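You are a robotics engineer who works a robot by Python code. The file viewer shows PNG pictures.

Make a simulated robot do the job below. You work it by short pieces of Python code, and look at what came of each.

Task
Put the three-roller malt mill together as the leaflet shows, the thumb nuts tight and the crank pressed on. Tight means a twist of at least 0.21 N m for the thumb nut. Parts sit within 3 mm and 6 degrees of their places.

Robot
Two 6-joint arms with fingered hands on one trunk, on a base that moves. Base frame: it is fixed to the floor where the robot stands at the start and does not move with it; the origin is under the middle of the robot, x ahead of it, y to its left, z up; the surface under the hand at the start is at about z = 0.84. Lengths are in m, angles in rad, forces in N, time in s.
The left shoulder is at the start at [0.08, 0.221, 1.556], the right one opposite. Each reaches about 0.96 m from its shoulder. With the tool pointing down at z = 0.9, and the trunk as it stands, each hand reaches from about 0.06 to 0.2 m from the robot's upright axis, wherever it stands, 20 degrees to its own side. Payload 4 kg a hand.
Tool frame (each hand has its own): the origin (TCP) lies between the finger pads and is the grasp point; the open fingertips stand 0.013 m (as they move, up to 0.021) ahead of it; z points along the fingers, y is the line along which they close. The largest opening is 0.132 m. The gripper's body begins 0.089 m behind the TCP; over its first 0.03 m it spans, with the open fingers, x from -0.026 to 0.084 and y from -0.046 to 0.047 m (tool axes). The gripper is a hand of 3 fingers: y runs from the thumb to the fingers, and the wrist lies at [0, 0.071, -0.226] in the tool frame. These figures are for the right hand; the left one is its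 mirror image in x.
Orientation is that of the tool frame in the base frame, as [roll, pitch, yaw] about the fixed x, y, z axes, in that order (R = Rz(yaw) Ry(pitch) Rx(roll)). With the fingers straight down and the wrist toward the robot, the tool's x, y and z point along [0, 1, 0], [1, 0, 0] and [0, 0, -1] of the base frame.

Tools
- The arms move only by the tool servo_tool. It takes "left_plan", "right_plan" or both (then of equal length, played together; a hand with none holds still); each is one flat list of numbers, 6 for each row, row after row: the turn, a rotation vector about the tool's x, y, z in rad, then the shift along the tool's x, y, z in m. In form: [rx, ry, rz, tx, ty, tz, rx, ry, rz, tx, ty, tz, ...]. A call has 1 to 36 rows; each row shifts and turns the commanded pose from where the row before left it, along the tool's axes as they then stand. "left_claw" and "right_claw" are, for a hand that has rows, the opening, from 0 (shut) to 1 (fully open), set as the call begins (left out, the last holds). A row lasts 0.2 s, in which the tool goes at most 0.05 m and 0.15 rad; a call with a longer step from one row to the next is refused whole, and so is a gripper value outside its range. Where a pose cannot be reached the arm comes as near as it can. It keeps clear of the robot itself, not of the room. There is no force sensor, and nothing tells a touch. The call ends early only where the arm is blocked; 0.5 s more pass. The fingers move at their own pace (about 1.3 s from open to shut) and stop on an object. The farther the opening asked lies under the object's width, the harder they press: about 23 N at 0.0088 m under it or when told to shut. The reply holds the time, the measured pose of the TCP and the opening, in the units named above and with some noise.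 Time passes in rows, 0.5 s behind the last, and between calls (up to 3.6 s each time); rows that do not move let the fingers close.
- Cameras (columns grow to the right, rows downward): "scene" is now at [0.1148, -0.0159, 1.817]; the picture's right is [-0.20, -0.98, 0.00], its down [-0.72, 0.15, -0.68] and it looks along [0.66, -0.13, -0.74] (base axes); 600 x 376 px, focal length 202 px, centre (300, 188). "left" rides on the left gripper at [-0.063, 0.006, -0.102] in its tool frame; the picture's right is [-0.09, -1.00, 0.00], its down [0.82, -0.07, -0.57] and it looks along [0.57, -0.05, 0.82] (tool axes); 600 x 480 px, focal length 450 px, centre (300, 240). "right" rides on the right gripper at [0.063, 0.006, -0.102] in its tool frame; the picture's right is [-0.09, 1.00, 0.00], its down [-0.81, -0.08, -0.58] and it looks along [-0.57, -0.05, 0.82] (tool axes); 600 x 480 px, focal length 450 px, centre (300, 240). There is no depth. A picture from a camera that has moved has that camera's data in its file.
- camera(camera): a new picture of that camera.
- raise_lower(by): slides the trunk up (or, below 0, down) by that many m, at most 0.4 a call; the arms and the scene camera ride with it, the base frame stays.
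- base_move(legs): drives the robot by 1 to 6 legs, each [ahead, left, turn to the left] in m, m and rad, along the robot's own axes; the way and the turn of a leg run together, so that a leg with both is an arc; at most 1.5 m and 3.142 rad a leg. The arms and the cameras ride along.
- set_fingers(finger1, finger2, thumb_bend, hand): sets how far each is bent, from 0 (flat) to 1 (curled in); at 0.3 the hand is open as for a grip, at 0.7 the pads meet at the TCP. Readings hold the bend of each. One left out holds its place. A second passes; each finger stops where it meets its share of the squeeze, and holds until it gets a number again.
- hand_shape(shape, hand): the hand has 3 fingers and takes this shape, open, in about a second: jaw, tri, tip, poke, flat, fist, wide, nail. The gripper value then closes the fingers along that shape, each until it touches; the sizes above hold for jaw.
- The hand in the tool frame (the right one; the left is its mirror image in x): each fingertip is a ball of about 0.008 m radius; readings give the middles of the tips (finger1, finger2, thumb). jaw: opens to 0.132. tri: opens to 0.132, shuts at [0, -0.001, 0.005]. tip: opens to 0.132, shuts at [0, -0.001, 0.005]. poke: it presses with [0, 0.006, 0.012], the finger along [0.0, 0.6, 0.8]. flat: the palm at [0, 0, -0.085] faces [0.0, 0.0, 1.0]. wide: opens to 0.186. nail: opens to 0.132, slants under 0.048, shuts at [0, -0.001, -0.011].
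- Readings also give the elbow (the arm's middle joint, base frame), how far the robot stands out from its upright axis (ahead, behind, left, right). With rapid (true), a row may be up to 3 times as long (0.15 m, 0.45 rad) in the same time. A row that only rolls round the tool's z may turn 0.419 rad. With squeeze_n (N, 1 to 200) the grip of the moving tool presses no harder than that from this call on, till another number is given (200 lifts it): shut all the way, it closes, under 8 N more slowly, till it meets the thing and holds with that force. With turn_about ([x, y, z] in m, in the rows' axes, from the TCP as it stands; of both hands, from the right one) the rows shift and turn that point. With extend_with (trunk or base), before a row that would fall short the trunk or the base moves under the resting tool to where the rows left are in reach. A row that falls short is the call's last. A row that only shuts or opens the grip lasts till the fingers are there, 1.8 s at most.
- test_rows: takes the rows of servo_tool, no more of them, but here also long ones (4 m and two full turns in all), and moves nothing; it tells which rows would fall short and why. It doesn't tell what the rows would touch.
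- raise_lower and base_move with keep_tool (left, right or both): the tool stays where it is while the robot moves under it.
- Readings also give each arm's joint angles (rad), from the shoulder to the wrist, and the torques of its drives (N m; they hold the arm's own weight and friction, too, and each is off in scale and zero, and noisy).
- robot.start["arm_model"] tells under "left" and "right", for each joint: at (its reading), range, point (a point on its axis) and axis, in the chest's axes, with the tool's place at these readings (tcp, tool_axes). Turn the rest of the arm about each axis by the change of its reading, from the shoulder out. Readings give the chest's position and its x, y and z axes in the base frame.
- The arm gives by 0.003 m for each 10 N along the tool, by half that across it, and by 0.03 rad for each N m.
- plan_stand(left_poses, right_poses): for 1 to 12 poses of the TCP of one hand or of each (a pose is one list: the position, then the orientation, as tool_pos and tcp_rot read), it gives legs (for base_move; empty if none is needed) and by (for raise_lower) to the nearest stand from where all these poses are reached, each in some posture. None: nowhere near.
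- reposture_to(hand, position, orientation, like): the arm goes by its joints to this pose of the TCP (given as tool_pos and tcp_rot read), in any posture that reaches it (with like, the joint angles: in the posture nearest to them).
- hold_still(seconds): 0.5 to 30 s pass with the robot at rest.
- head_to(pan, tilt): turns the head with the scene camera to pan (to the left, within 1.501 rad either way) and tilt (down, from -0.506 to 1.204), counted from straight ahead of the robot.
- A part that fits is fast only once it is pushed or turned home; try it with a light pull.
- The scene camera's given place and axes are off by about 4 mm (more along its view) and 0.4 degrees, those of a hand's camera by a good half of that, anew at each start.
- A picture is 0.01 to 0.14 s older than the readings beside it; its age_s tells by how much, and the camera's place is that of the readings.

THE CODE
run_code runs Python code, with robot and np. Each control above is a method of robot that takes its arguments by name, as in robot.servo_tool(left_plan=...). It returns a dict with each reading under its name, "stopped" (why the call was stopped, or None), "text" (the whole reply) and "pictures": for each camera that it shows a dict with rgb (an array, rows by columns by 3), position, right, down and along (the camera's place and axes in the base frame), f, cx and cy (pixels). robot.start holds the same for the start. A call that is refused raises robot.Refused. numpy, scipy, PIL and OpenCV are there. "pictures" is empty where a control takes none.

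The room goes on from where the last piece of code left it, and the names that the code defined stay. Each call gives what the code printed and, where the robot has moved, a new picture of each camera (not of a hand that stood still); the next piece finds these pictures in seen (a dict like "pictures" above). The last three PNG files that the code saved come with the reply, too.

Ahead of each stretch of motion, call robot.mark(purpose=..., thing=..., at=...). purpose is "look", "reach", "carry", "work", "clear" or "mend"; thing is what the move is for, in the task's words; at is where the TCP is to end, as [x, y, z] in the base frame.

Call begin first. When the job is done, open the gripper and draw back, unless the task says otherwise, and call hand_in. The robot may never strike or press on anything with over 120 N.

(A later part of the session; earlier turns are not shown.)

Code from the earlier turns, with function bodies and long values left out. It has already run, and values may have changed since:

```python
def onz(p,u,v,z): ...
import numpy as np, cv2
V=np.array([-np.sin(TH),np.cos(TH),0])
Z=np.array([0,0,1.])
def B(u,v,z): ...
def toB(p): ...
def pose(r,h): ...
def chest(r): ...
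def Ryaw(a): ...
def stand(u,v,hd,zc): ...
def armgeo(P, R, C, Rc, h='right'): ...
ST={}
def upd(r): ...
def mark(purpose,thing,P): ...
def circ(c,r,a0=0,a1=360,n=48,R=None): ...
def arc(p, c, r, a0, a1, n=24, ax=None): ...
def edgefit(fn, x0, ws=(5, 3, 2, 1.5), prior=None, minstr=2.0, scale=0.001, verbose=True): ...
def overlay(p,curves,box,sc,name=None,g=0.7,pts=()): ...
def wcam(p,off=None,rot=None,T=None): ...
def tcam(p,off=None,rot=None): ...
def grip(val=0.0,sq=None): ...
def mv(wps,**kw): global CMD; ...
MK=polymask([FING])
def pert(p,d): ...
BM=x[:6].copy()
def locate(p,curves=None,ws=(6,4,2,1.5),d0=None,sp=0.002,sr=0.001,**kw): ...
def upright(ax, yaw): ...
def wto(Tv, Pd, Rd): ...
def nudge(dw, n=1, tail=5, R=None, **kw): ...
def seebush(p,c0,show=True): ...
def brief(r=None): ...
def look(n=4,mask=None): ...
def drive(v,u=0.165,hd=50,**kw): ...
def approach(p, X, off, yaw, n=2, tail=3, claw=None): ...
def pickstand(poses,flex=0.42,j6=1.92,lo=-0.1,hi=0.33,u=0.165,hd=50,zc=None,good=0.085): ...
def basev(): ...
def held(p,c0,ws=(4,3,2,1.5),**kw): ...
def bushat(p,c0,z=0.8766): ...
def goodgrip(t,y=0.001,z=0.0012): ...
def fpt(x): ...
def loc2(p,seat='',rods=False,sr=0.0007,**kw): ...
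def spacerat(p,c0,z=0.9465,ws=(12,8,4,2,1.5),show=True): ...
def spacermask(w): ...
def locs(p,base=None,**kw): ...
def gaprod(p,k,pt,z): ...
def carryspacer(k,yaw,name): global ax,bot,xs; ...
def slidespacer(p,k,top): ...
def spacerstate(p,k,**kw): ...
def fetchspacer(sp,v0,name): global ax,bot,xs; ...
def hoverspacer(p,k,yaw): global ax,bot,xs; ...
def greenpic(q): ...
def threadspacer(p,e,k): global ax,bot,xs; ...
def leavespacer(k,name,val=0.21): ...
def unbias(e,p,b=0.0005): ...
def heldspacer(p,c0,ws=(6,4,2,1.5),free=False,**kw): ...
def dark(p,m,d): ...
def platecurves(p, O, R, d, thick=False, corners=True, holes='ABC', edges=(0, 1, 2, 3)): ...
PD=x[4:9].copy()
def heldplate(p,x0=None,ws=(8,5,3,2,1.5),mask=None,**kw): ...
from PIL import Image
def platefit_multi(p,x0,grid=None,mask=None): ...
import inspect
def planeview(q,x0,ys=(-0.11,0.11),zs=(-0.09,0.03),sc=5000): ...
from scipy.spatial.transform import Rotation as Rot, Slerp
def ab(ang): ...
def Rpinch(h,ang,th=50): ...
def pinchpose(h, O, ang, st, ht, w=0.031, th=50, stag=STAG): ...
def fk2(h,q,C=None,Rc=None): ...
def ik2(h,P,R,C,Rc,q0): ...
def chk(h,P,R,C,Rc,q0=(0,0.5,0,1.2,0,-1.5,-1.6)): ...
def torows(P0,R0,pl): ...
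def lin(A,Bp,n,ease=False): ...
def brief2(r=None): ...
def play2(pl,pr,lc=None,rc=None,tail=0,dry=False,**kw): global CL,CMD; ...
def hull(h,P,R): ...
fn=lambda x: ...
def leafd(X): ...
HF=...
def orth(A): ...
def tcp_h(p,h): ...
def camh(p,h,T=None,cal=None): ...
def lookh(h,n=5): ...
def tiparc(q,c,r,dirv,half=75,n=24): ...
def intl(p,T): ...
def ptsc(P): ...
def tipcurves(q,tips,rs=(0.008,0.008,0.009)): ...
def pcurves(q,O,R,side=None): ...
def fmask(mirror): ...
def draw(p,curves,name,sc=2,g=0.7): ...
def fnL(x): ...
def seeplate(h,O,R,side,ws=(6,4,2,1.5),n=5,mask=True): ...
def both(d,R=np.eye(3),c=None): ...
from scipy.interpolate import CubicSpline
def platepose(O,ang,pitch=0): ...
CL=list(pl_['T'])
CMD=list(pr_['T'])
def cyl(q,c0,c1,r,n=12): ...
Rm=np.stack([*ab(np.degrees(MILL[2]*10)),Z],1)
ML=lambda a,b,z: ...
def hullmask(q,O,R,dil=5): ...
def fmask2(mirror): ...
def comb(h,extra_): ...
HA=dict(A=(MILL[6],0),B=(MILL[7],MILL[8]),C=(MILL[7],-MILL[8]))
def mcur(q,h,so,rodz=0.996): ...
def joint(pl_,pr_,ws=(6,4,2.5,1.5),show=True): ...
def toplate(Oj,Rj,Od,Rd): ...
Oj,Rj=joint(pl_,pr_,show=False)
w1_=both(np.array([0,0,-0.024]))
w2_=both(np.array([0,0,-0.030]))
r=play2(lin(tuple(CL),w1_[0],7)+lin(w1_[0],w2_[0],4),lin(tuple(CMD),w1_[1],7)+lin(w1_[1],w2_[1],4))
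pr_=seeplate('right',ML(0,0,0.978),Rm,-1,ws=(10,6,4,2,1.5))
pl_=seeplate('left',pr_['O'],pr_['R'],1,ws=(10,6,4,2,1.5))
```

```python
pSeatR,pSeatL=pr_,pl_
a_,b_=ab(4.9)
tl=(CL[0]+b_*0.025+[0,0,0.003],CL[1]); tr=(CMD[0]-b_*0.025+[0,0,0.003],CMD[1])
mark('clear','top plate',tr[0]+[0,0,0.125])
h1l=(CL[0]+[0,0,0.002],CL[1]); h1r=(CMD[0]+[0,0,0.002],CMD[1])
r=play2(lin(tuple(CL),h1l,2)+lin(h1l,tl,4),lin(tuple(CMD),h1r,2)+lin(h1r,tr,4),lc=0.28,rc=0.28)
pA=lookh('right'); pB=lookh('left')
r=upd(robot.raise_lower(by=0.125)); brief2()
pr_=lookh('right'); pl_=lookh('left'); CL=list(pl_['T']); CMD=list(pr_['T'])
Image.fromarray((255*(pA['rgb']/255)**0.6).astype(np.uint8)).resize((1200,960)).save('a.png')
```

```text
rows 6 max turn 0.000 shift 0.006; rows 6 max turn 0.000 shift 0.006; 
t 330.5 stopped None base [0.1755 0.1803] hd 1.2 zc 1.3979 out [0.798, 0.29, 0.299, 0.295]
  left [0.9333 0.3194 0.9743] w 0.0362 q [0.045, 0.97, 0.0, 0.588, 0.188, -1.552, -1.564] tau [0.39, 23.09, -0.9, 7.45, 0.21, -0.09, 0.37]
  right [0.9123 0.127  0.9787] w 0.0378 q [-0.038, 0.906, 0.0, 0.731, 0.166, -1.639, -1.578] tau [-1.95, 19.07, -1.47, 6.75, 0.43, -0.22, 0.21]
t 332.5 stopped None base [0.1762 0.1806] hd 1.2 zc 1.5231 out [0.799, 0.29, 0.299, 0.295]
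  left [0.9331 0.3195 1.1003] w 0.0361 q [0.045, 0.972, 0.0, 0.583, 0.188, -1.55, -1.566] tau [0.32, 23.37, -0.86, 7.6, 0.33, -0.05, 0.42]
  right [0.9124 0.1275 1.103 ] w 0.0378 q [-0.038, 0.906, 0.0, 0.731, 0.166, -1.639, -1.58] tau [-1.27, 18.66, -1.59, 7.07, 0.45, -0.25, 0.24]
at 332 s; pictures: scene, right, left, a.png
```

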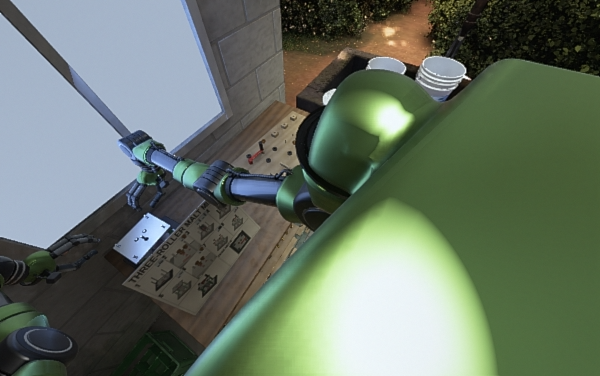

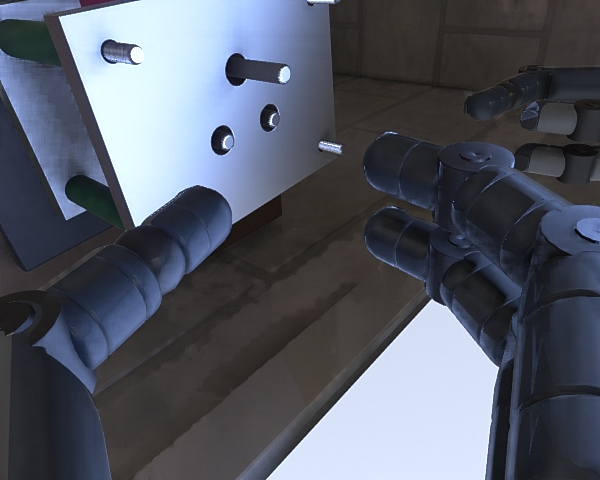

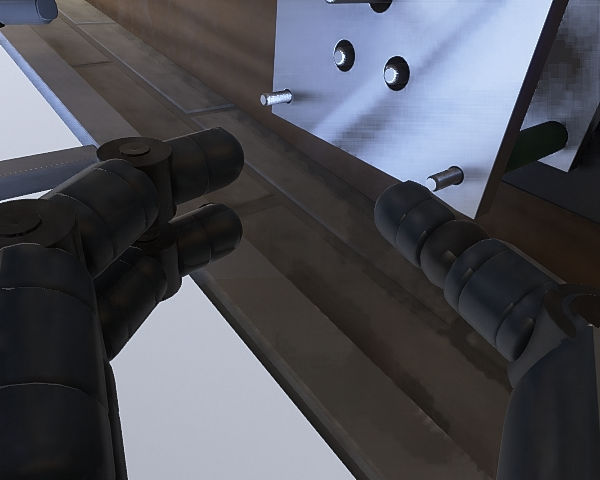

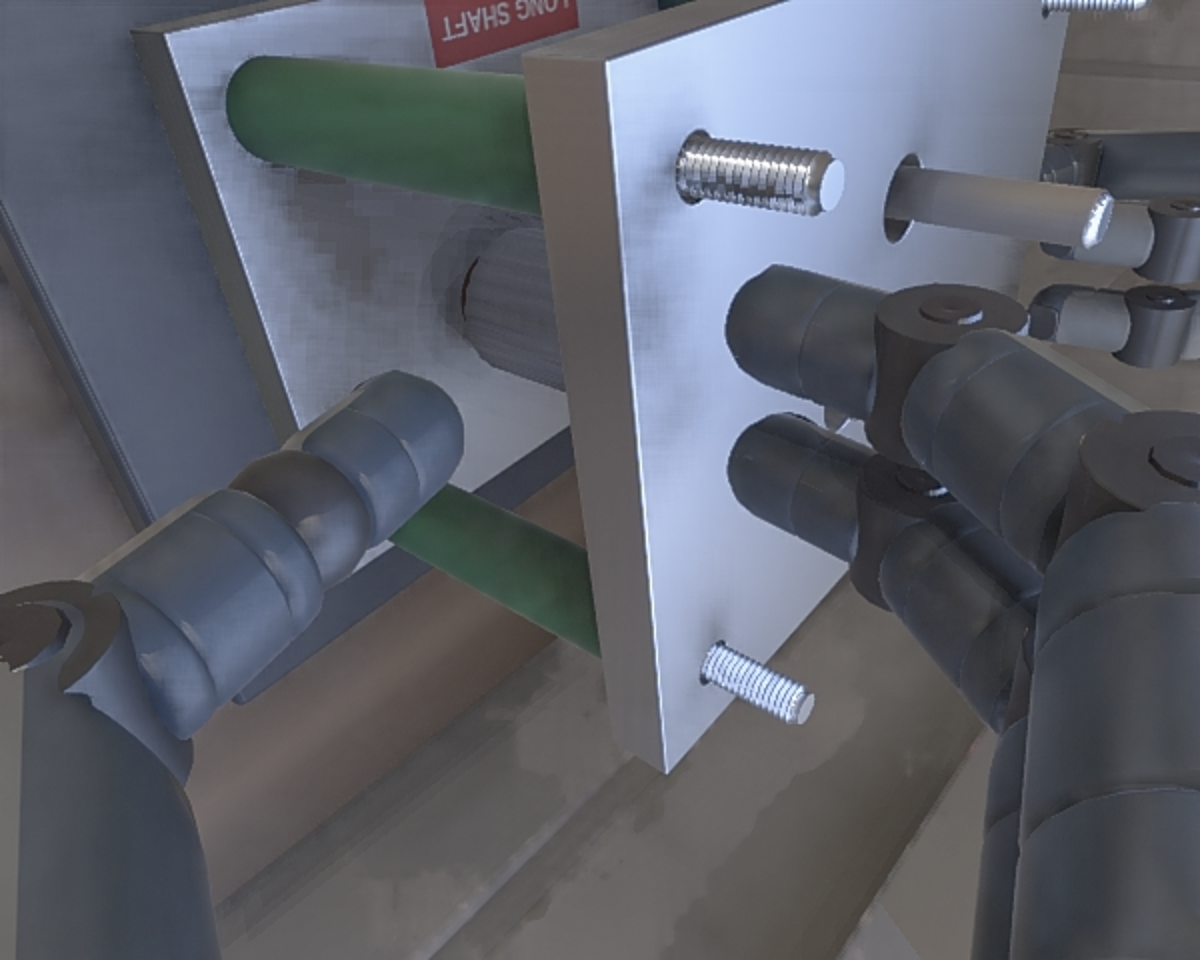

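```python
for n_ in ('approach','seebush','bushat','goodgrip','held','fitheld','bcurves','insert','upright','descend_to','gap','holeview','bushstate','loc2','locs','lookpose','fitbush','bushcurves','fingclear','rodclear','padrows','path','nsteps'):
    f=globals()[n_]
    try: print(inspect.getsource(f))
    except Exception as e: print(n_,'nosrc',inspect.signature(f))
print(BM)
r=ST['r']; C,Rc=chest(r); q0=np.array(r['left_joint angles']); off=CL[0]-fk2('left',q0,C,Rc)[0]
qs=np.array([q0,[0.17,0.80,0,0.95,0.18,-1.75,-1.57],[0.17,0.25,0,1.55,0.18,-1.8,-1.57],[-0.15,-0.5,0,2.0,0.18,-1.55,-1.57]])
cq=CubicSpline([0,0.25,0.6,1],qs,bc_type='natural'); n=24; t=np.arange(1,n+1)/n; t=0.6*t+0.4*(0.5-0.5*np.cos(np.pi*t)); pl=[]
for i,k in enumerate(t):
    P,R,pts=fk2('left',cq(k),C,Rc); pl.append((P+off,R)); Hh=np.array([toB(x) for x in P+(HF*[-1,1,1])@R.T])
    if i%2: print(toB(P),'leaf %.3f'%leafd(Hh).min(),'low %.3f'%Hh[:,2].min(),'wrist',toB(pts[5]),'elbow',toB(pts[3]))
via=np.array([toB(CMD[0]),[0.905,-0.03,1.10],[0.875,-0.22,1.08],[0.80,-0.40,1.05]]); s=np.r_[0,np.cumsum(np.linalg.norm(np.diff(via,axis=0),axis=1))]; cs=CubicSpline(s/s[-1],via,bc_type='natural')
sl=Slerp([0,1],Rot.from_matrix([CMD[1],Ryaw(105)])); pr=[(B(*cs(k)),sl(min(1,k)).as_matrix()) for k in t]
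q=r['right_joint angles']
for P,R in pr[1::3]: q=chk('right',P,R,C,Rc,q); print('      hand-leaflet %.3f'%leafd(np.array([toB(x) for x in P+HF@R.T])).min())
chk('right',*pr[-1],*stand(0.165,-0.08,50,1.523)); chk('right',*pr[-1],*stand(0.17,0.05,25,1.523))
play2(pl,pr,dry=True)
```

```text
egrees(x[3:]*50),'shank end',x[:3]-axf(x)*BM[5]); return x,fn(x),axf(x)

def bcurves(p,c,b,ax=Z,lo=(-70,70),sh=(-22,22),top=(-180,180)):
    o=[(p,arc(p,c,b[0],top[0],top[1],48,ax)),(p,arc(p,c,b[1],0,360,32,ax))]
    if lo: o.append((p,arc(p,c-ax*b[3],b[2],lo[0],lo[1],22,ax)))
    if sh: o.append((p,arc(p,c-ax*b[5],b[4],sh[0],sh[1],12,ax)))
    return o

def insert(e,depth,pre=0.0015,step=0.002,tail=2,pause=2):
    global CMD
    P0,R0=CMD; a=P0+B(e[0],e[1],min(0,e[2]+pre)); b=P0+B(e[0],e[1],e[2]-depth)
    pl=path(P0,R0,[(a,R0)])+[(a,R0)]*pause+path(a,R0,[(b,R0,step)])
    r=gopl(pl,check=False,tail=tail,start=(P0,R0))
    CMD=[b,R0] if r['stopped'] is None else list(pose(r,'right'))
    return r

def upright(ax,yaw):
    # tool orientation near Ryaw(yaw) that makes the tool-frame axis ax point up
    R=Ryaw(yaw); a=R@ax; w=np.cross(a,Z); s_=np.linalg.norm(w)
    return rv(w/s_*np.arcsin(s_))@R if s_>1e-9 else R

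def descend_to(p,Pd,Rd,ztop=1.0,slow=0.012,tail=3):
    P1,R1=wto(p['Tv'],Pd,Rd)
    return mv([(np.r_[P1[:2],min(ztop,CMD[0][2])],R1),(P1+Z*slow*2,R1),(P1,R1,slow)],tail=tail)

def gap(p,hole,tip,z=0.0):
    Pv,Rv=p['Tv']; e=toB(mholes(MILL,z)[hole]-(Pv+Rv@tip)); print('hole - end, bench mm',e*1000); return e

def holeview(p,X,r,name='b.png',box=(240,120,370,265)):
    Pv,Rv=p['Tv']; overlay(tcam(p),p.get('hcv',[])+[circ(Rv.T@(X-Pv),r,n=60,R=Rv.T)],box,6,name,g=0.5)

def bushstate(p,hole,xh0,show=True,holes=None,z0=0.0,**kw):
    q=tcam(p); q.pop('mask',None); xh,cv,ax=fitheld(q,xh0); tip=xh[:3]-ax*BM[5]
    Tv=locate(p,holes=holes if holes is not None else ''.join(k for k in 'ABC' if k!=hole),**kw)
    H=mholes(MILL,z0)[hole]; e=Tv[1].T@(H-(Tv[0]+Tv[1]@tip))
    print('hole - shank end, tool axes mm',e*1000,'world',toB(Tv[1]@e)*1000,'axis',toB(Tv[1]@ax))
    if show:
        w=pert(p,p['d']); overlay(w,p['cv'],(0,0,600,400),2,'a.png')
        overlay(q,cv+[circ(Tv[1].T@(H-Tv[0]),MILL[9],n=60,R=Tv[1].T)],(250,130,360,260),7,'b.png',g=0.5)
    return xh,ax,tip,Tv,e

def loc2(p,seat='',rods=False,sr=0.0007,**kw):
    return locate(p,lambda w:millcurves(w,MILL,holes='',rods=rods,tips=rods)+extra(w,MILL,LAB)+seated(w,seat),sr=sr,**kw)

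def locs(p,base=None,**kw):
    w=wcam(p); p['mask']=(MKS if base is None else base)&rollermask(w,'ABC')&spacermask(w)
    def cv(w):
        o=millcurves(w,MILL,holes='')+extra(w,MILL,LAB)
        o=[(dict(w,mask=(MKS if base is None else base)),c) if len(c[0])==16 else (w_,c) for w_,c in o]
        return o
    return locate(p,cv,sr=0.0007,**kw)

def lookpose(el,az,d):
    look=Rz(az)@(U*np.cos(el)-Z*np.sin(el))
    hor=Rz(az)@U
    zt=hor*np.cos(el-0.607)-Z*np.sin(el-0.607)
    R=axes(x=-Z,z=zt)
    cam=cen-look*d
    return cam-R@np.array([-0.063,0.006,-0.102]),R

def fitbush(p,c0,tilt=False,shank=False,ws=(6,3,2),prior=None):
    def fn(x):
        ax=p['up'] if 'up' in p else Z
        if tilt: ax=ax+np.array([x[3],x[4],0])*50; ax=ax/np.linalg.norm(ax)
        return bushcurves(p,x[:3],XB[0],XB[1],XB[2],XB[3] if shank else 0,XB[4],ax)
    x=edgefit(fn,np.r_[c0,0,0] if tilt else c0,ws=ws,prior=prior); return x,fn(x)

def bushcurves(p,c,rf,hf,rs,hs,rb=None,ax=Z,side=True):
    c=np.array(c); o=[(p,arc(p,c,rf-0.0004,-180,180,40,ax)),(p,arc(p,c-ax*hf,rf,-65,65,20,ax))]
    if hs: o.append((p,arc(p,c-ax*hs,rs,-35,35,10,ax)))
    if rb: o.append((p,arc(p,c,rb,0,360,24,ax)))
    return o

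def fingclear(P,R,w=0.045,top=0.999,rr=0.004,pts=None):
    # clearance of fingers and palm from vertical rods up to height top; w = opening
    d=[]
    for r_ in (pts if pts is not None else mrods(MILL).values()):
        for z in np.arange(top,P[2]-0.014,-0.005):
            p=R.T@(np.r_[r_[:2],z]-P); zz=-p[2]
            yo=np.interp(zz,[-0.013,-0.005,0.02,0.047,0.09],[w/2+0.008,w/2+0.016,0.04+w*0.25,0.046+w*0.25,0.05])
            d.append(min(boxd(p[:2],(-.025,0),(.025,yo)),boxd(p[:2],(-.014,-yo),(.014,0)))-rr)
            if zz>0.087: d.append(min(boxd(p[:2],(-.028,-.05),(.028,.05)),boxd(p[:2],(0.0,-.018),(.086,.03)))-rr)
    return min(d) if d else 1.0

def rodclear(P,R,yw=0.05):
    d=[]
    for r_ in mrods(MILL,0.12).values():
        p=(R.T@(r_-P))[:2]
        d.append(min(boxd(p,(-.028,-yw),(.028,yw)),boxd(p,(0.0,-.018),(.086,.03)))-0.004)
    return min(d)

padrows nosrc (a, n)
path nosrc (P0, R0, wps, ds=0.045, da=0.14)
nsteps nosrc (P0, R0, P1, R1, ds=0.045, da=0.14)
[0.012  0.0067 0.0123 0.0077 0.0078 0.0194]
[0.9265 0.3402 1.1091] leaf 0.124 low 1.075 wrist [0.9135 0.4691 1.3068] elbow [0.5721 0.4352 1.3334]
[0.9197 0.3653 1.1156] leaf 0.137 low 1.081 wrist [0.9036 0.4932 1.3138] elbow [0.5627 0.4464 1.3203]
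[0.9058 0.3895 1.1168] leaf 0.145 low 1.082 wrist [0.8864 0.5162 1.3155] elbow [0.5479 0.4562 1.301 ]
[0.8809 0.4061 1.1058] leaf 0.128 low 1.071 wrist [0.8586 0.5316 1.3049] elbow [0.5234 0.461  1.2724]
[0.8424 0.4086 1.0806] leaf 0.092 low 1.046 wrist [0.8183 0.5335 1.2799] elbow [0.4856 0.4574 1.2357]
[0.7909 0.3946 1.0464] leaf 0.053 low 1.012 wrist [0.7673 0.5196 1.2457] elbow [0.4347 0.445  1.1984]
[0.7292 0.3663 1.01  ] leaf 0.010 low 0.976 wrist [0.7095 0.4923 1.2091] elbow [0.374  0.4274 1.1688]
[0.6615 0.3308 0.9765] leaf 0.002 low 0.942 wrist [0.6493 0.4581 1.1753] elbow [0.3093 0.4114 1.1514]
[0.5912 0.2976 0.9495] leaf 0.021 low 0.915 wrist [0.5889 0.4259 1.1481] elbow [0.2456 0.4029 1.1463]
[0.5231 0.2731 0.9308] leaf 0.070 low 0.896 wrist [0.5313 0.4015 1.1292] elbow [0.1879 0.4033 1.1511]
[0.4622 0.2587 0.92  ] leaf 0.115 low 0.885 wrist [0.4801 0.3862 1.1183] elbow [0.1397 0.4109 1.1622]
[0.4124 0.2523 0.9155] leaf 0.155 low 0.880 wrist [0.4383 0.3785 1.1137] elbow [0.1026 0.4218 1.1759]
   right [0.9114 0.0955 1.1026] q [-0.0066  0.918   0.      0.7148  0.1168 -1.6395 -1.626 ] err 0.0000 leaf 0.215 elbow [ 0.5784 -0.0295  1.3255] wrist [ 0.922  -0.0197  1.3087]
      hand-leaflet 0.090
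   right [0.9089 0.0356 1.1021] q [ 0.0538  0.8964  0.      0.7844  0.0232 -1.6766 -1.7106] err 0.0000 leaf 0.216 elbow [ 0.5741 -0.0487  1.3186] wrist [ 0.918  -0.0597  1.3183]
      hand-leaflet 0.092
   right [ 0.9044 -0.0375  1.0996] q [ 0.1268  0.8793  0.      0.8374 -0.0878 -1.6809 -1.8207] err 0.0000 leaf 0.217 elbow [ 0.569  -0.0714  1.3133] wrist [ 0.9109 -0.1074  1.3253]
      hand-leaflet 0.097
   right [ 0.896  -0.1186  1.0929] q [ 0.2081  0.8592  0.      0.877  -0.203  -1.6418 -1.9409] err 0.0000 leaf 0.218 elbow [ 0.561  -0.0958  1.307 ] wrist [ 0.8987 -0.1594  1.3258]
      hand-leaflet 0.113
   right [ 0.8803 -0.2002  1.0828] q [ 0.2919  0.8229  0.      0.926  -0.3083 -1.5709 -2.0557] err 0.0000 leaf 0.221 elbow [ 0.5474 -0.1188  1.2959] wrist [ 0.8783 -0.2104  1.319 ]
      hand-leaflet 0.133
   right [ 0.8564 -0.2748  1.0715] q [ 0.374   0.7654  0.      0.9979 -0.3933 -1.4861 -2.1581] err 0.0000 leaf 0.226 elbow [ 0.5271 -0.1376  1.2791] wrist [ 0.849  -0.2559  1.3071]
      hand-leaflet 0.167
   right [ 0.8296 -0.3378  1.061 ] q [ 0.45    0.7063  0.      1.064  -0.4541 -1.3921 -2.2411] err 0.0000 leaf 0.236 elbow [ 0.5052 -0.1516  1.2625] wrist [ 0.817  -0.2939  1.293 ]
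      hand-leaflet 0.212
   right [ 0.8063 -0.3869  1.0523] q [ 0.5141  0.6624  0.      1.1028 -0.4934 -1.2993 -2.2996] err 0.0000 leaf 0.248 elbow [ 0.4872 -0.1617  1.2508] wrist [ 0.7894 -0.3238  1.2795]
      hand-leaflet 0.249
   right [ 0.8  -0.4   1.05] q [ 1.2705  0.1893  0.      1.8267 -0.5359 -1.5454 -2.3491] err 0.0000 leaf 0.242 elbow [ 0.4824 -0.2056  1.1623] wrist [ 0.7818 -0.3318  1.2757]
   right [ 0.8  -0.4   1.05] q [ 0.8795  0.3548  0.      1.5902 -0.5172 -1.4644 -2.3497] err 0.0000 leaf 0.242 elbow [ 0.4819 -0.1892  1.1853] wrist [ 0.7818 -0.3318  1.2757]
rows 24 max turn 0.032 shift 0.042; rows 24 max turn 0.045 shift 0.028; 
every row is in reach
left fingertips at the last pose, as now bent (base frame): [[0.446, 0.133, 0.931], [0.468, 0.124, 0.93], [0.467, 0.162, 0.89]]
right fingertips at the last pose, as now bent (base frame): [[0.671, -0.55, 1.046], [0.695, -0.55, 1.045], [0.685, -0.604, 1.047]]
at 332 s; pictures: scene
```

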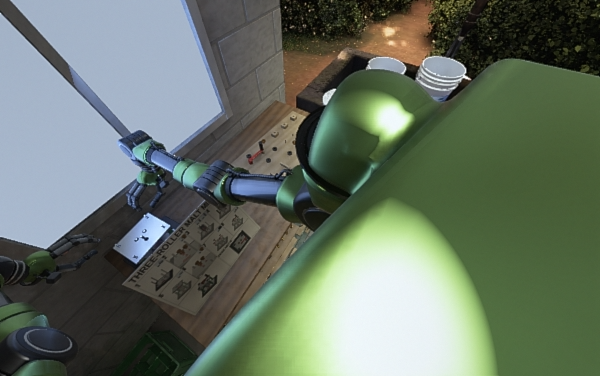

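```python
qs=np.array([q0,[0.20,0.80,0,0.98,0.18,-1.78,-1.57],[0.28,0.25,0,1.70,0.18,-1.9,-1.57],[0.0,-0.52,0,2.15,0.18,-1.62,-1.57]])
cq=CubicSpline([0,0.25,0.6,1],qs,bc_type='natural'); pl=[]; dd=[]
for i,k in enumerate(t):
    P,R,pts=fk2('left',cq(k),C,Rc); pl.append((P+off,R)); Hh=np.array([toB(x) for x in P+(HF*[-1,1,1])@R.T]); dd.append((leafd(Hh).min(),Hh[:,2].min(),toB(pts[5])[1]))
dd=np.array(dd); print(dd.min(0),dd.max(0),toB(pl[-1][0]))
for v0 in (-0.1,0.2):
    P,R,pts=fk2('left',qs[-1],*stand(0.165,v0,50,1.523)); print(v0,toB(P),toB(pts[5]),toB(pts[3]))
assert dd[:,0].min()>0.06 and dd[:,2].max()<0.61
mark('reach','bush',pr[-1][0])
r=play2(pl,pr,rc=0.31)
```

```text
[0.0327 0.9279 0.4071] [0.1553 1.0893 0.5678] [0.4465 0.2783 0.959 ]
-0.1 [0.2664 0.1647 0.9635] [0.167  0.2459 1.1621] [-0.054  -0.0174  1.1786]
0.2 [0.2664 0.4647 0.9635] [0.167  0.5459 1.1621] [-0.054   0.2826  1.1786]
Traceback (most recent call last):
  File "code126", line 8, in <module>
    assert dd[:,0].min()>0.06 and dd[:,2].max()<0.61
           ^^^^^^^^^^^^^^^^^^^^^^^^^^^^^^^^^^^^^^^^^
AssertionError
at 332 s; pictures: none, as the robot has not moved
```

```python
qs=np.array([q0,[0.14,0.88,0,1.02,0.18,-1.78,-1.57],[0.20,0.35,0,1.85,0.18,-1.9,-1.57],[0.0,-0.52,0,2.25,0.18,-1.70,-1.57]])
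cq=CubicSpline([0,0.25,0.6,1],qs,bc_type='natural'); pl=[]; dd=[]
for i,k in enumerate(t):
    P,R,pts=fk2('left',cq(k),C,Rc); pl.append((P+off,R)); Hh=np.array([toB(x) for x in P+(HF*[-1,1,1])@R.T]); dd.append((leafd(Hh).min(),Hh[:,2].min(),toB(pts[5])[1]))
dd=np.array(dd); print(dd[:,0],dd.min(0),dd.max(0),toB(pl[-1][0]))
assert dd[:,0].min()>0.06 and dd[:,2].max()<0.61
mark('reach','bush',pr[-1][0])
r=play2(pl,pr,rc=0.31)
```

```text
[0.1211 0.1313 0.1426 0.1544 0.1659 0.1763 0.1839 0.1824 0.1768 0.1661 0.15   0.1289 0.1026 0.075  0.0558 0.0439 0.041  0.0458 0.0629 0.0845 0.1068
 0.1289 0.1502 0.1703] [0.041  0.9618 0.4071] [0.1839 1.1646 0.5246] [0.4489 0.2787 0.9932]
Traceback (most recent call last):
  File "code127", line 6, in <module>
    assert dd[:,0].min()>0.06 and dd[:,2].max()<0.61
           ^^^^^^^^^^^^^^^^^^^^^^^^^^^^^^^^^^^^^^^^^
AssertionError
at 332 s; pictures: none, as the robot has not moved
```

```python
qs=np.array([q0,[0.15,0.88,0,1.02,0.18,-1.78,-1.57],[0.29,0.35,0,1.87,0.18,-1.92,-1.57],[0.08,-0.52,0,2.27,0.18,-1.72,-1.57]])
cq=CubicSpline([0,0.25,0.6,1],qs,bc_type='natural'); pl=[]; dd=[]
for i,k in enumerate(t):
    P,R,pts=fk2('left',cq(k),C,Rc); pl.append((P+off,R)); Hh=np.array([toB(x) for x in P+(HF*[-1,1,1])@R.T]); dd.append((leafd(Hh).min(),Hh[:,2].min(),toB(pts[5])[1]))
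dd=np.array(dd); print(dd[:,0],dd.min(0),dd.max(0),toB(pl[-1][0]))
assert dd[:,0].min()>0.06 and dd[:,2].max()<0.61
mark('reach','bush',pr[-1][0])
r=play2(pl,pr,rc=0.31)
```

```text
[0.1209 0.1309 0.1421 0.1541 0.1662 0.1779 0.1865 0.1877 0.1861 0.1807 0.167  0.1489 0.1273 0.1041 0.0841 0.0716 0.0645 0.0748 0.0766 0.0883 0.1065
 0.1272 0.1478 0.1673] [0.0645 0.9686 0.4223] [0.1877 1.1666 0.5557] [0.4574 0.2948 1.    ]
rows 24 max turn 0.042 shift 0.044; rows 24 max turn 0.045 shift 0.028; 
t 338.3 stopped None base [0.1718 0.1785] hd 1.2 zc 1.5226 out [0.662, 0.29, 0.296, 0.664]
  left [0.4533 0.2942 1.0054] w 0.0361 q [0.079, -0.518, 0.0, 2.278, 0.18, -1.728, -1.566] tau [0.55, -2.94, -0.94, 7.74, 0.34, -0.01, 0.32]
  right [ 0.7986 -0.4009  1.052 ] w 0.0395 q [0.534, 0.642, 0.0, 1.136, -0.496, -1.283, -2.325] tau [-2.49, 16.65, -1.41, 7.23, -0.37, 0.12, 0.26]
at 338 s; pictures: scene, right, left
```

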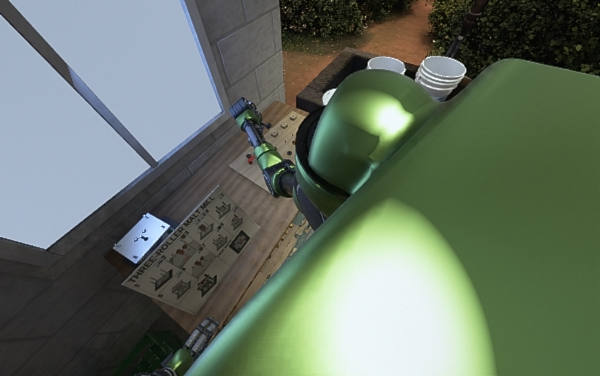

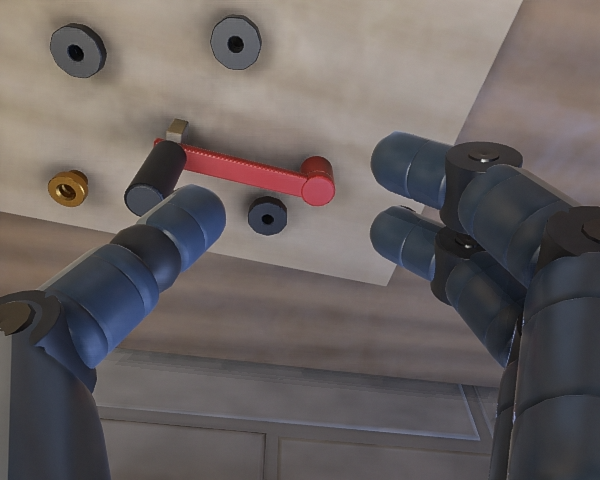

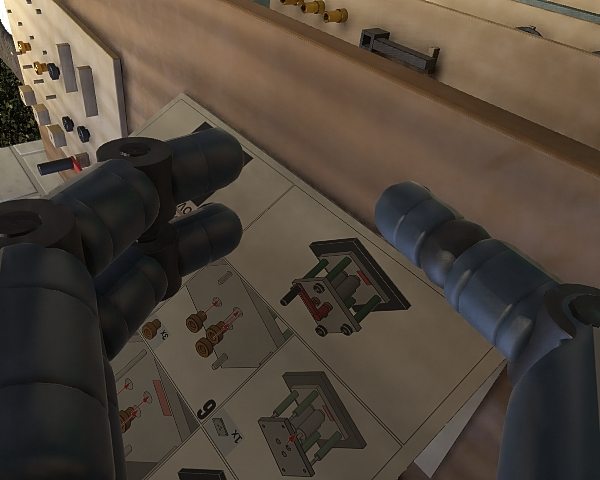

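```python
pBoard=look(6)
mark('reach','bush',CMD[0])
p=drive(-0.08,keep_tool='right'); CL=list(pose(ST['r'],'left')); pBoard2=p
```

```text
t 345.6 stopped None TCP [ 0.7932 -0.4055  1.0523] yaw 104.2 z [-0.0006 -0.0018] w 0.0395 | base [ 0.1629 -0.0798] hd 49.4 zc 1.5231
  q [1.283, 0.185, 0.0, 1.847, -0.527, -1.55, -2.363] tau [-1.21, 9.74, -1.41, 6.85, -0.2, 0.16, 0.2]
at 346 s; pictures: scene, right, left
```

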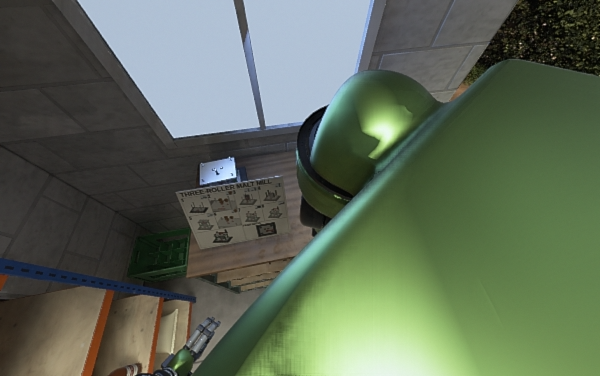

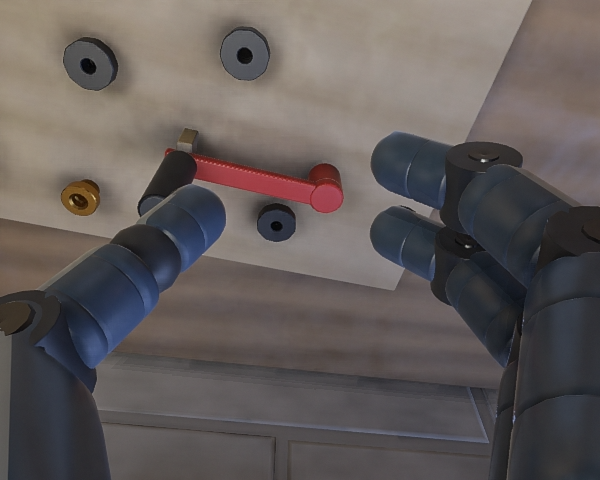

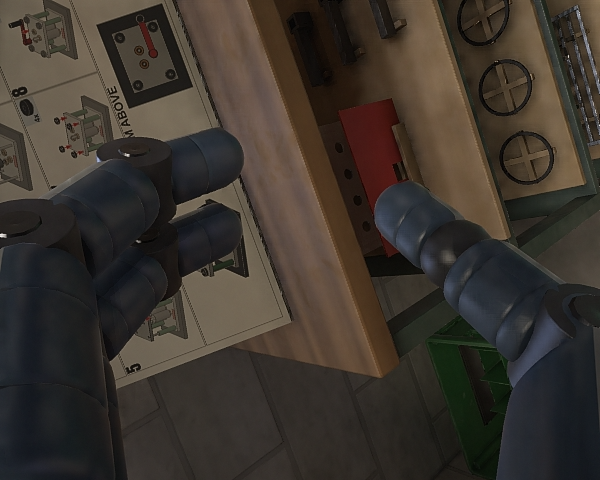

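```python
b1=bushat(p,onz(wcam(p),80,200,0.8766))
X=B(0.742,-0.638,0.8766); print(armgeo(X,Ryaw(105),*chest(ST['r'])))
mark('reach','bush',X)
approach(p,X,(0,0.001,0.03),105); brief()
p=look(); xb,tb=seebush(p,X)
```

```text
edgefit n 102 med|r| 0.17 p90 0.84 sd(mm) [0.07 0.07]
bush [ 0.9127 -0.5476  0.8766]
(np.float64(0.7261483041382251), np.float64(0.3428171542306902), np.float64(0.6921465739592255), np.float64(0.673910119901866))
rows 11 leaflet clearance 0.265 min flex 1.06
t 348.6 stopped None TCP [ 0.7441 -0.6389  0.9061] yaw 104.8 z [0.0022 0.0033] w 0.0395 | base [ 0.1633 -0.0826] hd 49.4 zc 1.5228
  q [1.737, 0.445, 0.0, 1.038, -0.363, -0.867, -2.555] tau [-2.04, 14.34, -1.53, 6.94, -0.22, 0.16, 0.26]
t 348.6 stopped None TCP [ 0.7441 -0.6389  0.9061] yaw 104.8 z [0.0022 0.0033] w 0.0395 | base [ 0.1633 -0.0826] hd 49.4 zc 1.5228
  q [1.737, 0.445, 0.0, 1.038, -0.363, -0.867, -2.555] tau [-2.04, 14.34, -1.53, 6.94, -0.22, 0.16, 0.26]
edgefit n 102 med|r| 0.18 p90 0.57 sd(mm) [0.12 0.03 0.26]
bush [ 0.743  -0.6369  0.8777] in tool mm [-0.4662  2.0762 28.3467]
at 349 s; pictures: scene, right, a.png
```

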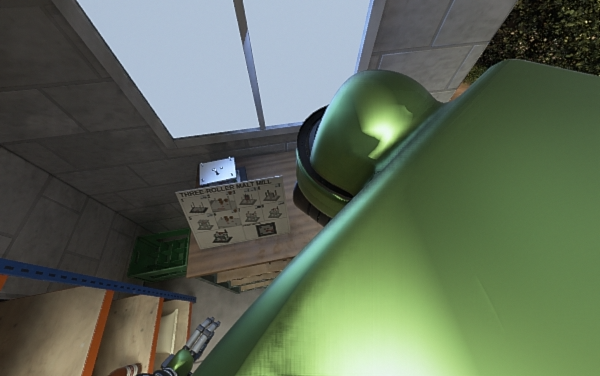

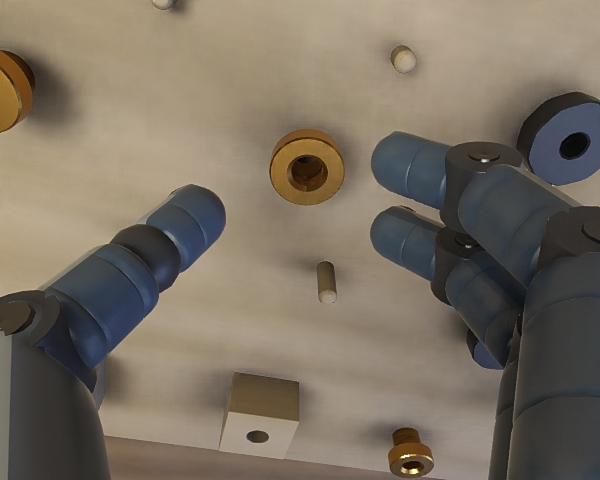

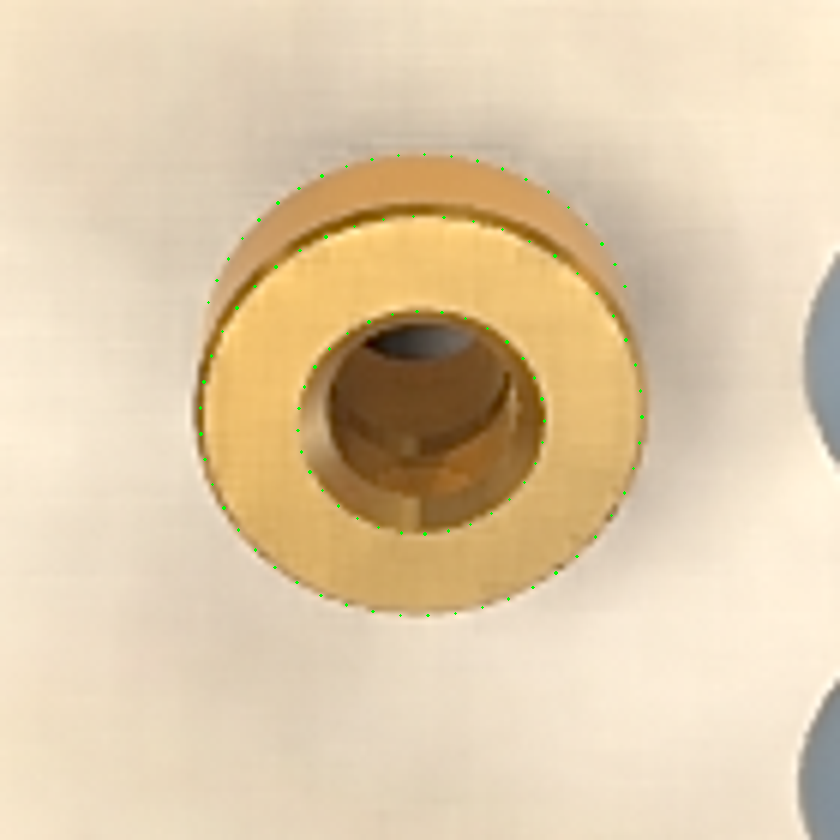

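```python
pB2=p; w_=wcam(p); print('n3',toB(onz(w_,573,146,0.869)),'b1',toB(onz(w_,412,464,0.8766)))
def takebush(p,xb,yaw=105):
    mark('reach','bush',xb)
    approach(p,xb,(0,0.001,0.0012),yaw)
    p=look(); x2,t2=seebush(p,xb,show=False)
    if not goodgrip(t2):
        approach(p,x2,(0,0.001,0.0012),yaw); p=look(); x2,t2=seebush(p,x2,show=False)
    assert goodgrip(t2)
    grip(0,12)
    mark('carry','bush',CMD[0]+[0,0,0.02])
    nudge((0,0,0.02),n=4,tail=0)
    p=look(); xh,ax,tip=held(p,t2); overlay(tcam(p),p['hcv'],(240,120,370,265),6,'a.png',g=0.6)
    return p,xh,ax,tip
p,xh,ax,tip=takebush(p,xb)
```

```text
n3 [ 0.7226 -0.5501  0.869 ] b1 [ 0.91   -0.5482  0.8766]
rows 5 leaflet clearance 0.341 min flex 0.97
t 349.6 stopped None TCP [ 0.744  -0.6379  0.8782] yaw 105.3 z [0.0005 0.0018] w 0.0395 | base [ 0.1633 -0.0825] hd 49.4 zc 1.5228
  q [1.733, 0.468, 0.0, 0.918, -0.391, -0.777, -2.515] tau [-1.85, 14.2, -1.17, 7.35, -0.16, 0.29, 0.24]
edgefit n 102 med|r| 0.22 p90 0.55 sd(mm) [0.11 0.03 0.19]
bush [ 0.7428 -0.6372  0.8771] in tool mm [0.8809 0.6255 1.2087]
t 351.4 stopped None TCP [ 0.744  -0.6379  0.8779] yaw 105.2 z [0.0005 0.0018] w 0.0178 | base [ 0.1635 -0.0827] hd 49.4 zc 1.5228
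  q [1.733, 0.468, 0.0, 0.918, -0.391, -0.777, -2.515] tau [-1.93, 14.4, -1.38, 7.46, -0.16, 0.26, 0.19]
  tips [[0.0122, 0.0171, 0.005], [-0.0122, 0.0167, 0.0041], [0.0002, -0.0146, 0.0028]] [0.65, 0.65, 0.65]
t 352.8 stopped None TCP [ 0.7429 -0.6386  0.8983] yaw 105.2 z [0.0005 0.0018] w 0.0183 | base [ 0.1635 -0.0827] hd 49.4 zc 1.5228
  q [1.735, 0.447, 0.0, 1.014, -0.365, -0.845, -2.555] tau [-2.27, 13.79, -1.41, 7.41, -0.1, 0.16, 0.24]
edgefit n 110 med|r| 0.13 p90 0.41 sd(mm) [0.1  0.03 0.18 0.06 0.15]
held centre mm [1.0606 2.5781 0.7634] tilt deg [-0.42   3.225] shank end [ 1.2029  1.4852 20.1807]
at 353 s; pictures: scene, right, a.png
```

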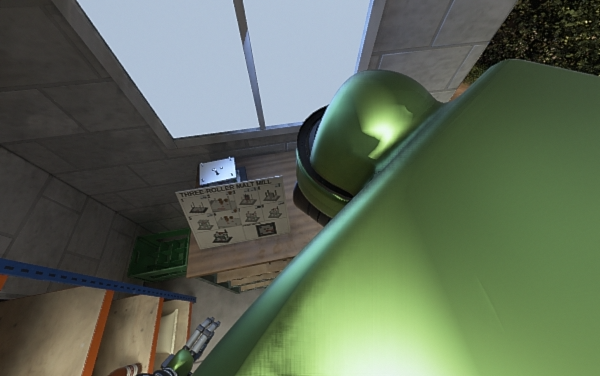

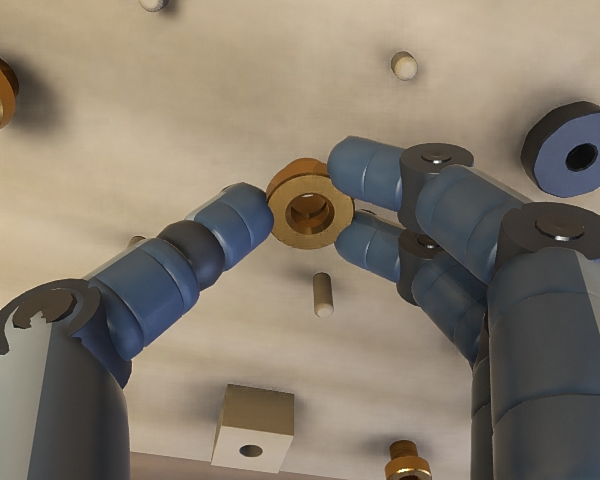

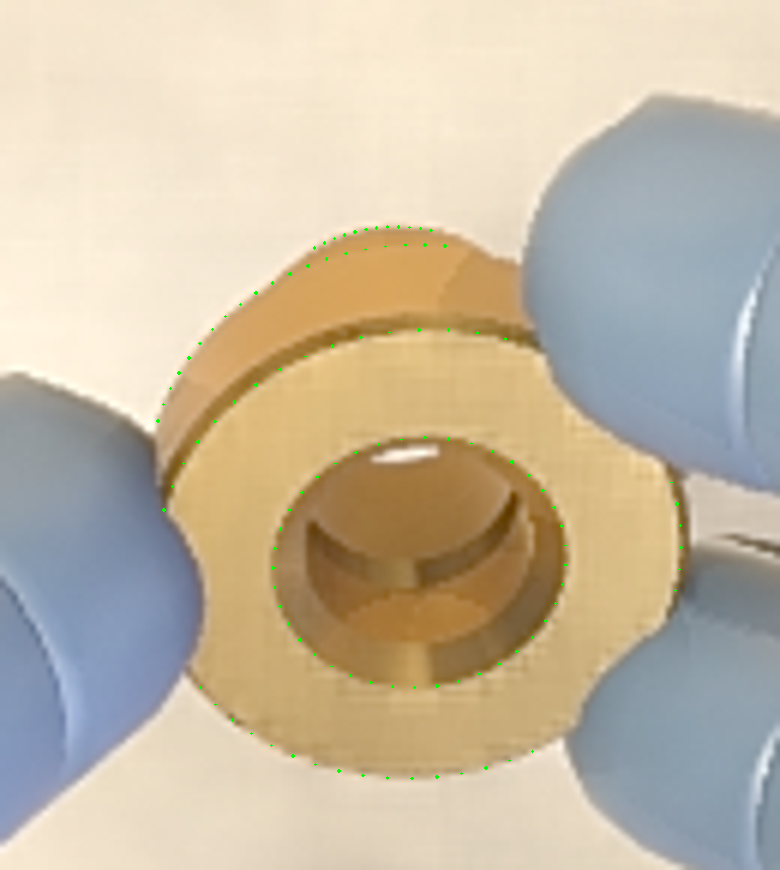

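```python
ZT=0.9785
def carryto(Pd,Rd,Pf,zmid=1.06,extra_poses=(),v0=None):
    # arm goes to the place that the drive then brings to Pd
    v0=pickstand([(Pd,Rd),(Pf,Rd)]+list(extra_poses),flex=0.45) if v0 is None else v0
    dv=v0-basev(); Pa=Pd-V*dv; P0=CMD[0]; b0=toB(P0); ba=toB(Pa)
    via=[b0,[b0[0]+0.15*(ba[0]-b0[0]),b0[1]+0.04,b0[2]+0.6*(zmid-b0[2])]]
    if ba[1]>-0.15 and b0[1]<-0.35: via.append([max(0.88,ba[0]-0.03),-0.25,zmid])
    via.append(ba); via=np.array(via,float); s=np.r_[0,np.cumsum(np.linalg.norm(np.diff(via,axis=0),axis=1))]
    from scipy.interpolate import PchipInterpolator
    cs=PchipInterpolator(s/s[-1],via); n=int(np.ceil(s[-1]/0.036))+1; t=np.arange(1,n+1)/n; t=0.65*t+0.35*(0.5-0.5*np.cos(np.pi*t))
    sl=Slerp([0,1],Rot.from_matrix([CMD[1],Rd])); wp=[(B(*cs(k)),sl(min(1,k)).as_matrix(),0.05) for k in t]
    r=mv(wp); assert r is not None and r['stopped'] is None
    return drive(v0)
HB=ML(*HA['B'],ZT); Rd=upright(ax,120); Pf=HB-Rd@tip; Pd=Pf+[0,0,0.06]
mark('carry','bush',Pf-[0,0,0.012])
p=carryto(Pd,Rd,Pf-[0,0,0.012])
```

```text
stand [0.015 0.459 0.154 1.638]
rows 26 leaflet clearance 0.143 min flex 0.93
t 359.2 stopped None TCP [0.9349 0.1456 1.0587] yaw 119.8 z [-0.0166  0.0533] w 0.0175 | base [ 0.1635 -0.0784] hd 49.4 zc 1.5232
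  q [0.264, 0.756, 0.0, 0.965, -0.651, -1.728, -1.592] tau [-2.24, 17.01, -1.19, 7.06, -0.45, -0.3, 0.17]
t 361.1 stopped None TCP [0.938  0.2345 1.0601] yaw 119.6 z [-0.0165  0.0534] w 0.0175 | base [0.1656 0.0132] hd 49.4 zc 1.5227
  q [0.265, 0.754, 0.0, 0.969, -0.651, -1.728, -1.593] tau [-2.11, 17.98, -1.24, 7.1, -0.26, -0.13, 0.27]
at 361 s; pictures: scene, right, left
```

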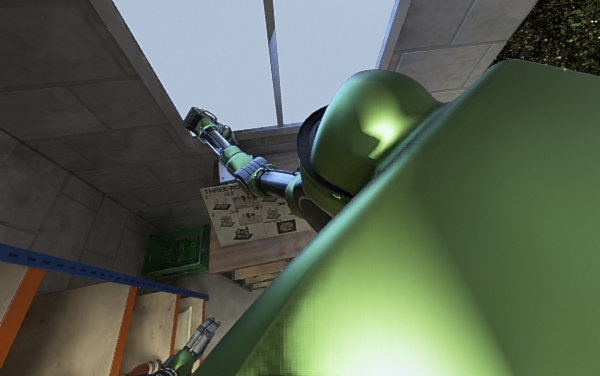

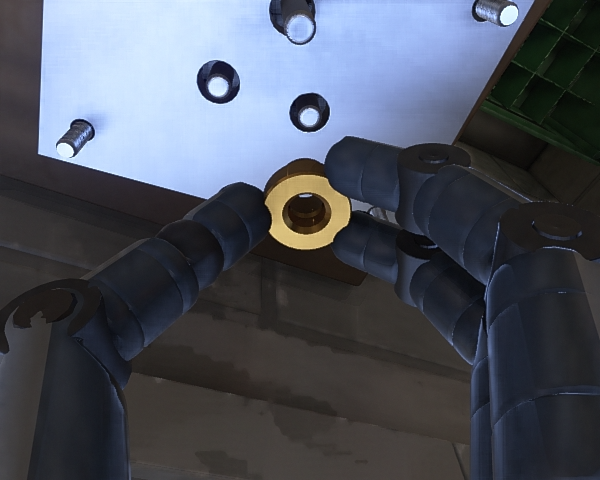

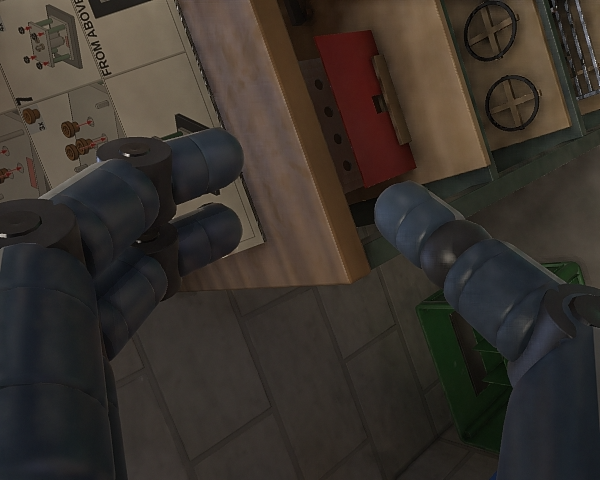

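```python
OT=ML(0,0,ZT); RODS=dict(NR=(-1,-1),NL=(-1,1),FR=(1,-1),FL=(1,1))
def topcv(w,holes='ABC',rods=('NR','NL','FR','FL'),seat=''):
    o=platecurves(w,OT,Rm,PD,corners=False,holes='')
    for k in holes:
        c=ML(*HA[k],ZT); o.append((w,arc(w,c,PD[2],-100,100,24,Z)) if k=='A' else (w,circ(c,PD[2],n=32)))
    for k in rods: a,b=RODS[k]; o.append((w,circ(ML(a*0.048,b*0.068,ZR),RT,n=16)))
    for k in seat: o.append((w,circ(ML(*HA[k],ZT+BM[3]),BM[0],n=32)))
    return o
ZR,RT=0.9995,0.0029
def loctop(p,mask=None,show=True,ws=(6,4,2,1.5),**kw):
    p['mask']=MK if mask is None else mask
    locate(p,lambda w:topcv(w,**kw),ws=ws)
    if show: draw(p,p['cv'],'a.png',g=0.6)
    return p['Tv']
def tipfit(p,k,z,r=0.0036):
    w=pert(p,p['d']); w.pop('mask',None); c=ML(*HA[k],z)
    x=edgefit(lambda x:[(w,circ(c+[x[0],x[1],0],r+x[2],n=24))],np.zeros(3),ws=(4,3,2,1.5),verbose=False); print('tip',k,'offset bench mm',toB([x[0],x[1],0])[:2]*1000,'r',(r+x[2])*1000)
    return np.r_[x[:2],0],(w,circ(c+[x[0],x[1],0],r+x[2],n=24))
loctop(p,show=False); xh,ax,tip=held(p,xh)
cv=list(p['cv'])
for k,z in (('A',1.015),('B',0.984),('C',0.984)): d,c=tipfit(p,k,z); cv.append(c)
im=draw(p,cv,'a.png',sc=4,g=0.6); Image.fromarray(im[0:720,100:2200]).save('a.png')
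```

```text
edgefit n 156 med|r| 0.21 p90 0.68 sd(mm) [0.17 0.13 0.08 0.43 0.73 0.25]
locate d(mm,bench) [-0.1418  0.9831 -0.4577] rot [-0.0044  0.0061  0.0004]
edgefit n 110 med|r| 0.09 p90 0.43 sd(mm) [0.1  0.03 0.18 0.06 0.14]
held centre mm [1.1635 1.7399 0.8868] tilt deg [0.3414 1.5488] shank end [ 1.0476  1.2143 20.328 ]
tip A offset bench mm [-0.3608  1.0168] r 4.240124093771765
tip B offset bench mm [ 0.3436 -0.3891] r 3.9240566162596697
tip C offset bench mm [0.0882 0.4791] r 3.9590918855926005
at 361 s; pictures: none, as the robot has not moved
```

```python
def hoverbush(p,k,ax,tip,yaw,zt):
    Rd=upright(ax,yaw); Pd=ML(*HA[k],zt)-Rd@tip; P1,R1=wto(p['Tv'],Pd,Rd)
    mv([(np.r_[P1[:2],P1[2]+0.45*(CMD[0][2]-P1[2])],R1,0.02),(P1,R1,0.012)],tail=3)
    return look()
def bushgap(p,k,xh,ztip,**kw):
    loctop(p,show=False,**kw); xh,ax,tip=held(p,xh); Pv,Rv=p['Tv']
    e=toB(ML(*HA[k],ZT)-(Pv+Rv@tip)); print('hole - shank end',e*1000,'axis deg',np.degrees(toB(Rv@ax)[:2]))
    draw(p,p['cv']+p['hcv']+[(tcam(p),circ(Rv.T@(ML(*HA[k],ZT)-Pv),PD[2],n=60,R=Rv.T))],'a.png',g=0.6)
    return xh,ax,tip,e
p=hoverbush(p,'B',ax,tip,120,0.9885)
xh,ax,tip,e=bushgap(p,'B',xh,0.984,holes='AC')
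```

```text
rows 7 leaflet clearance 0.163 min flex 0.75
t 362.6 stopped None TCP [0.9369 0.2421 1.0093] yaw 120.3 z [-0.016   0.0214] w 0.0175 | base [0.1663 0.0148] hd 49.4 zc 1.5216
  q [0.246, 0.784, 0.0, 0.763, -0.668, -1.606, -1.489] tau [-1.64, 17.61, -1.44, 6.7, -0.5, -0.14, 0.24]
edgefit n 121 med|r| 0.27 p90 0.99 sd(mm) [0.05 0.05 0.06 0.41 0.39 0.26]
locate d(mm,bench) [-1.0321  0.8813 -0.6746] rot [-0.0018  0.0047 -0.0013]
edgefit n 110 med|r| 0.33 p90 0.82 sd(mm) [0.14 0.03 0.24 0.09 0.18]
held centre mm [ 1.708   1.7934 -0.1606] tilt deg [-1.2133  2.4251] shank end [ 2.1194  0.9712 19.2662]
hole - shank end [ -0.448   -0.2018 -10.7906] axis deg [0.9704 1.5853]
at 363 s; pictures: scene, right, a.png
```

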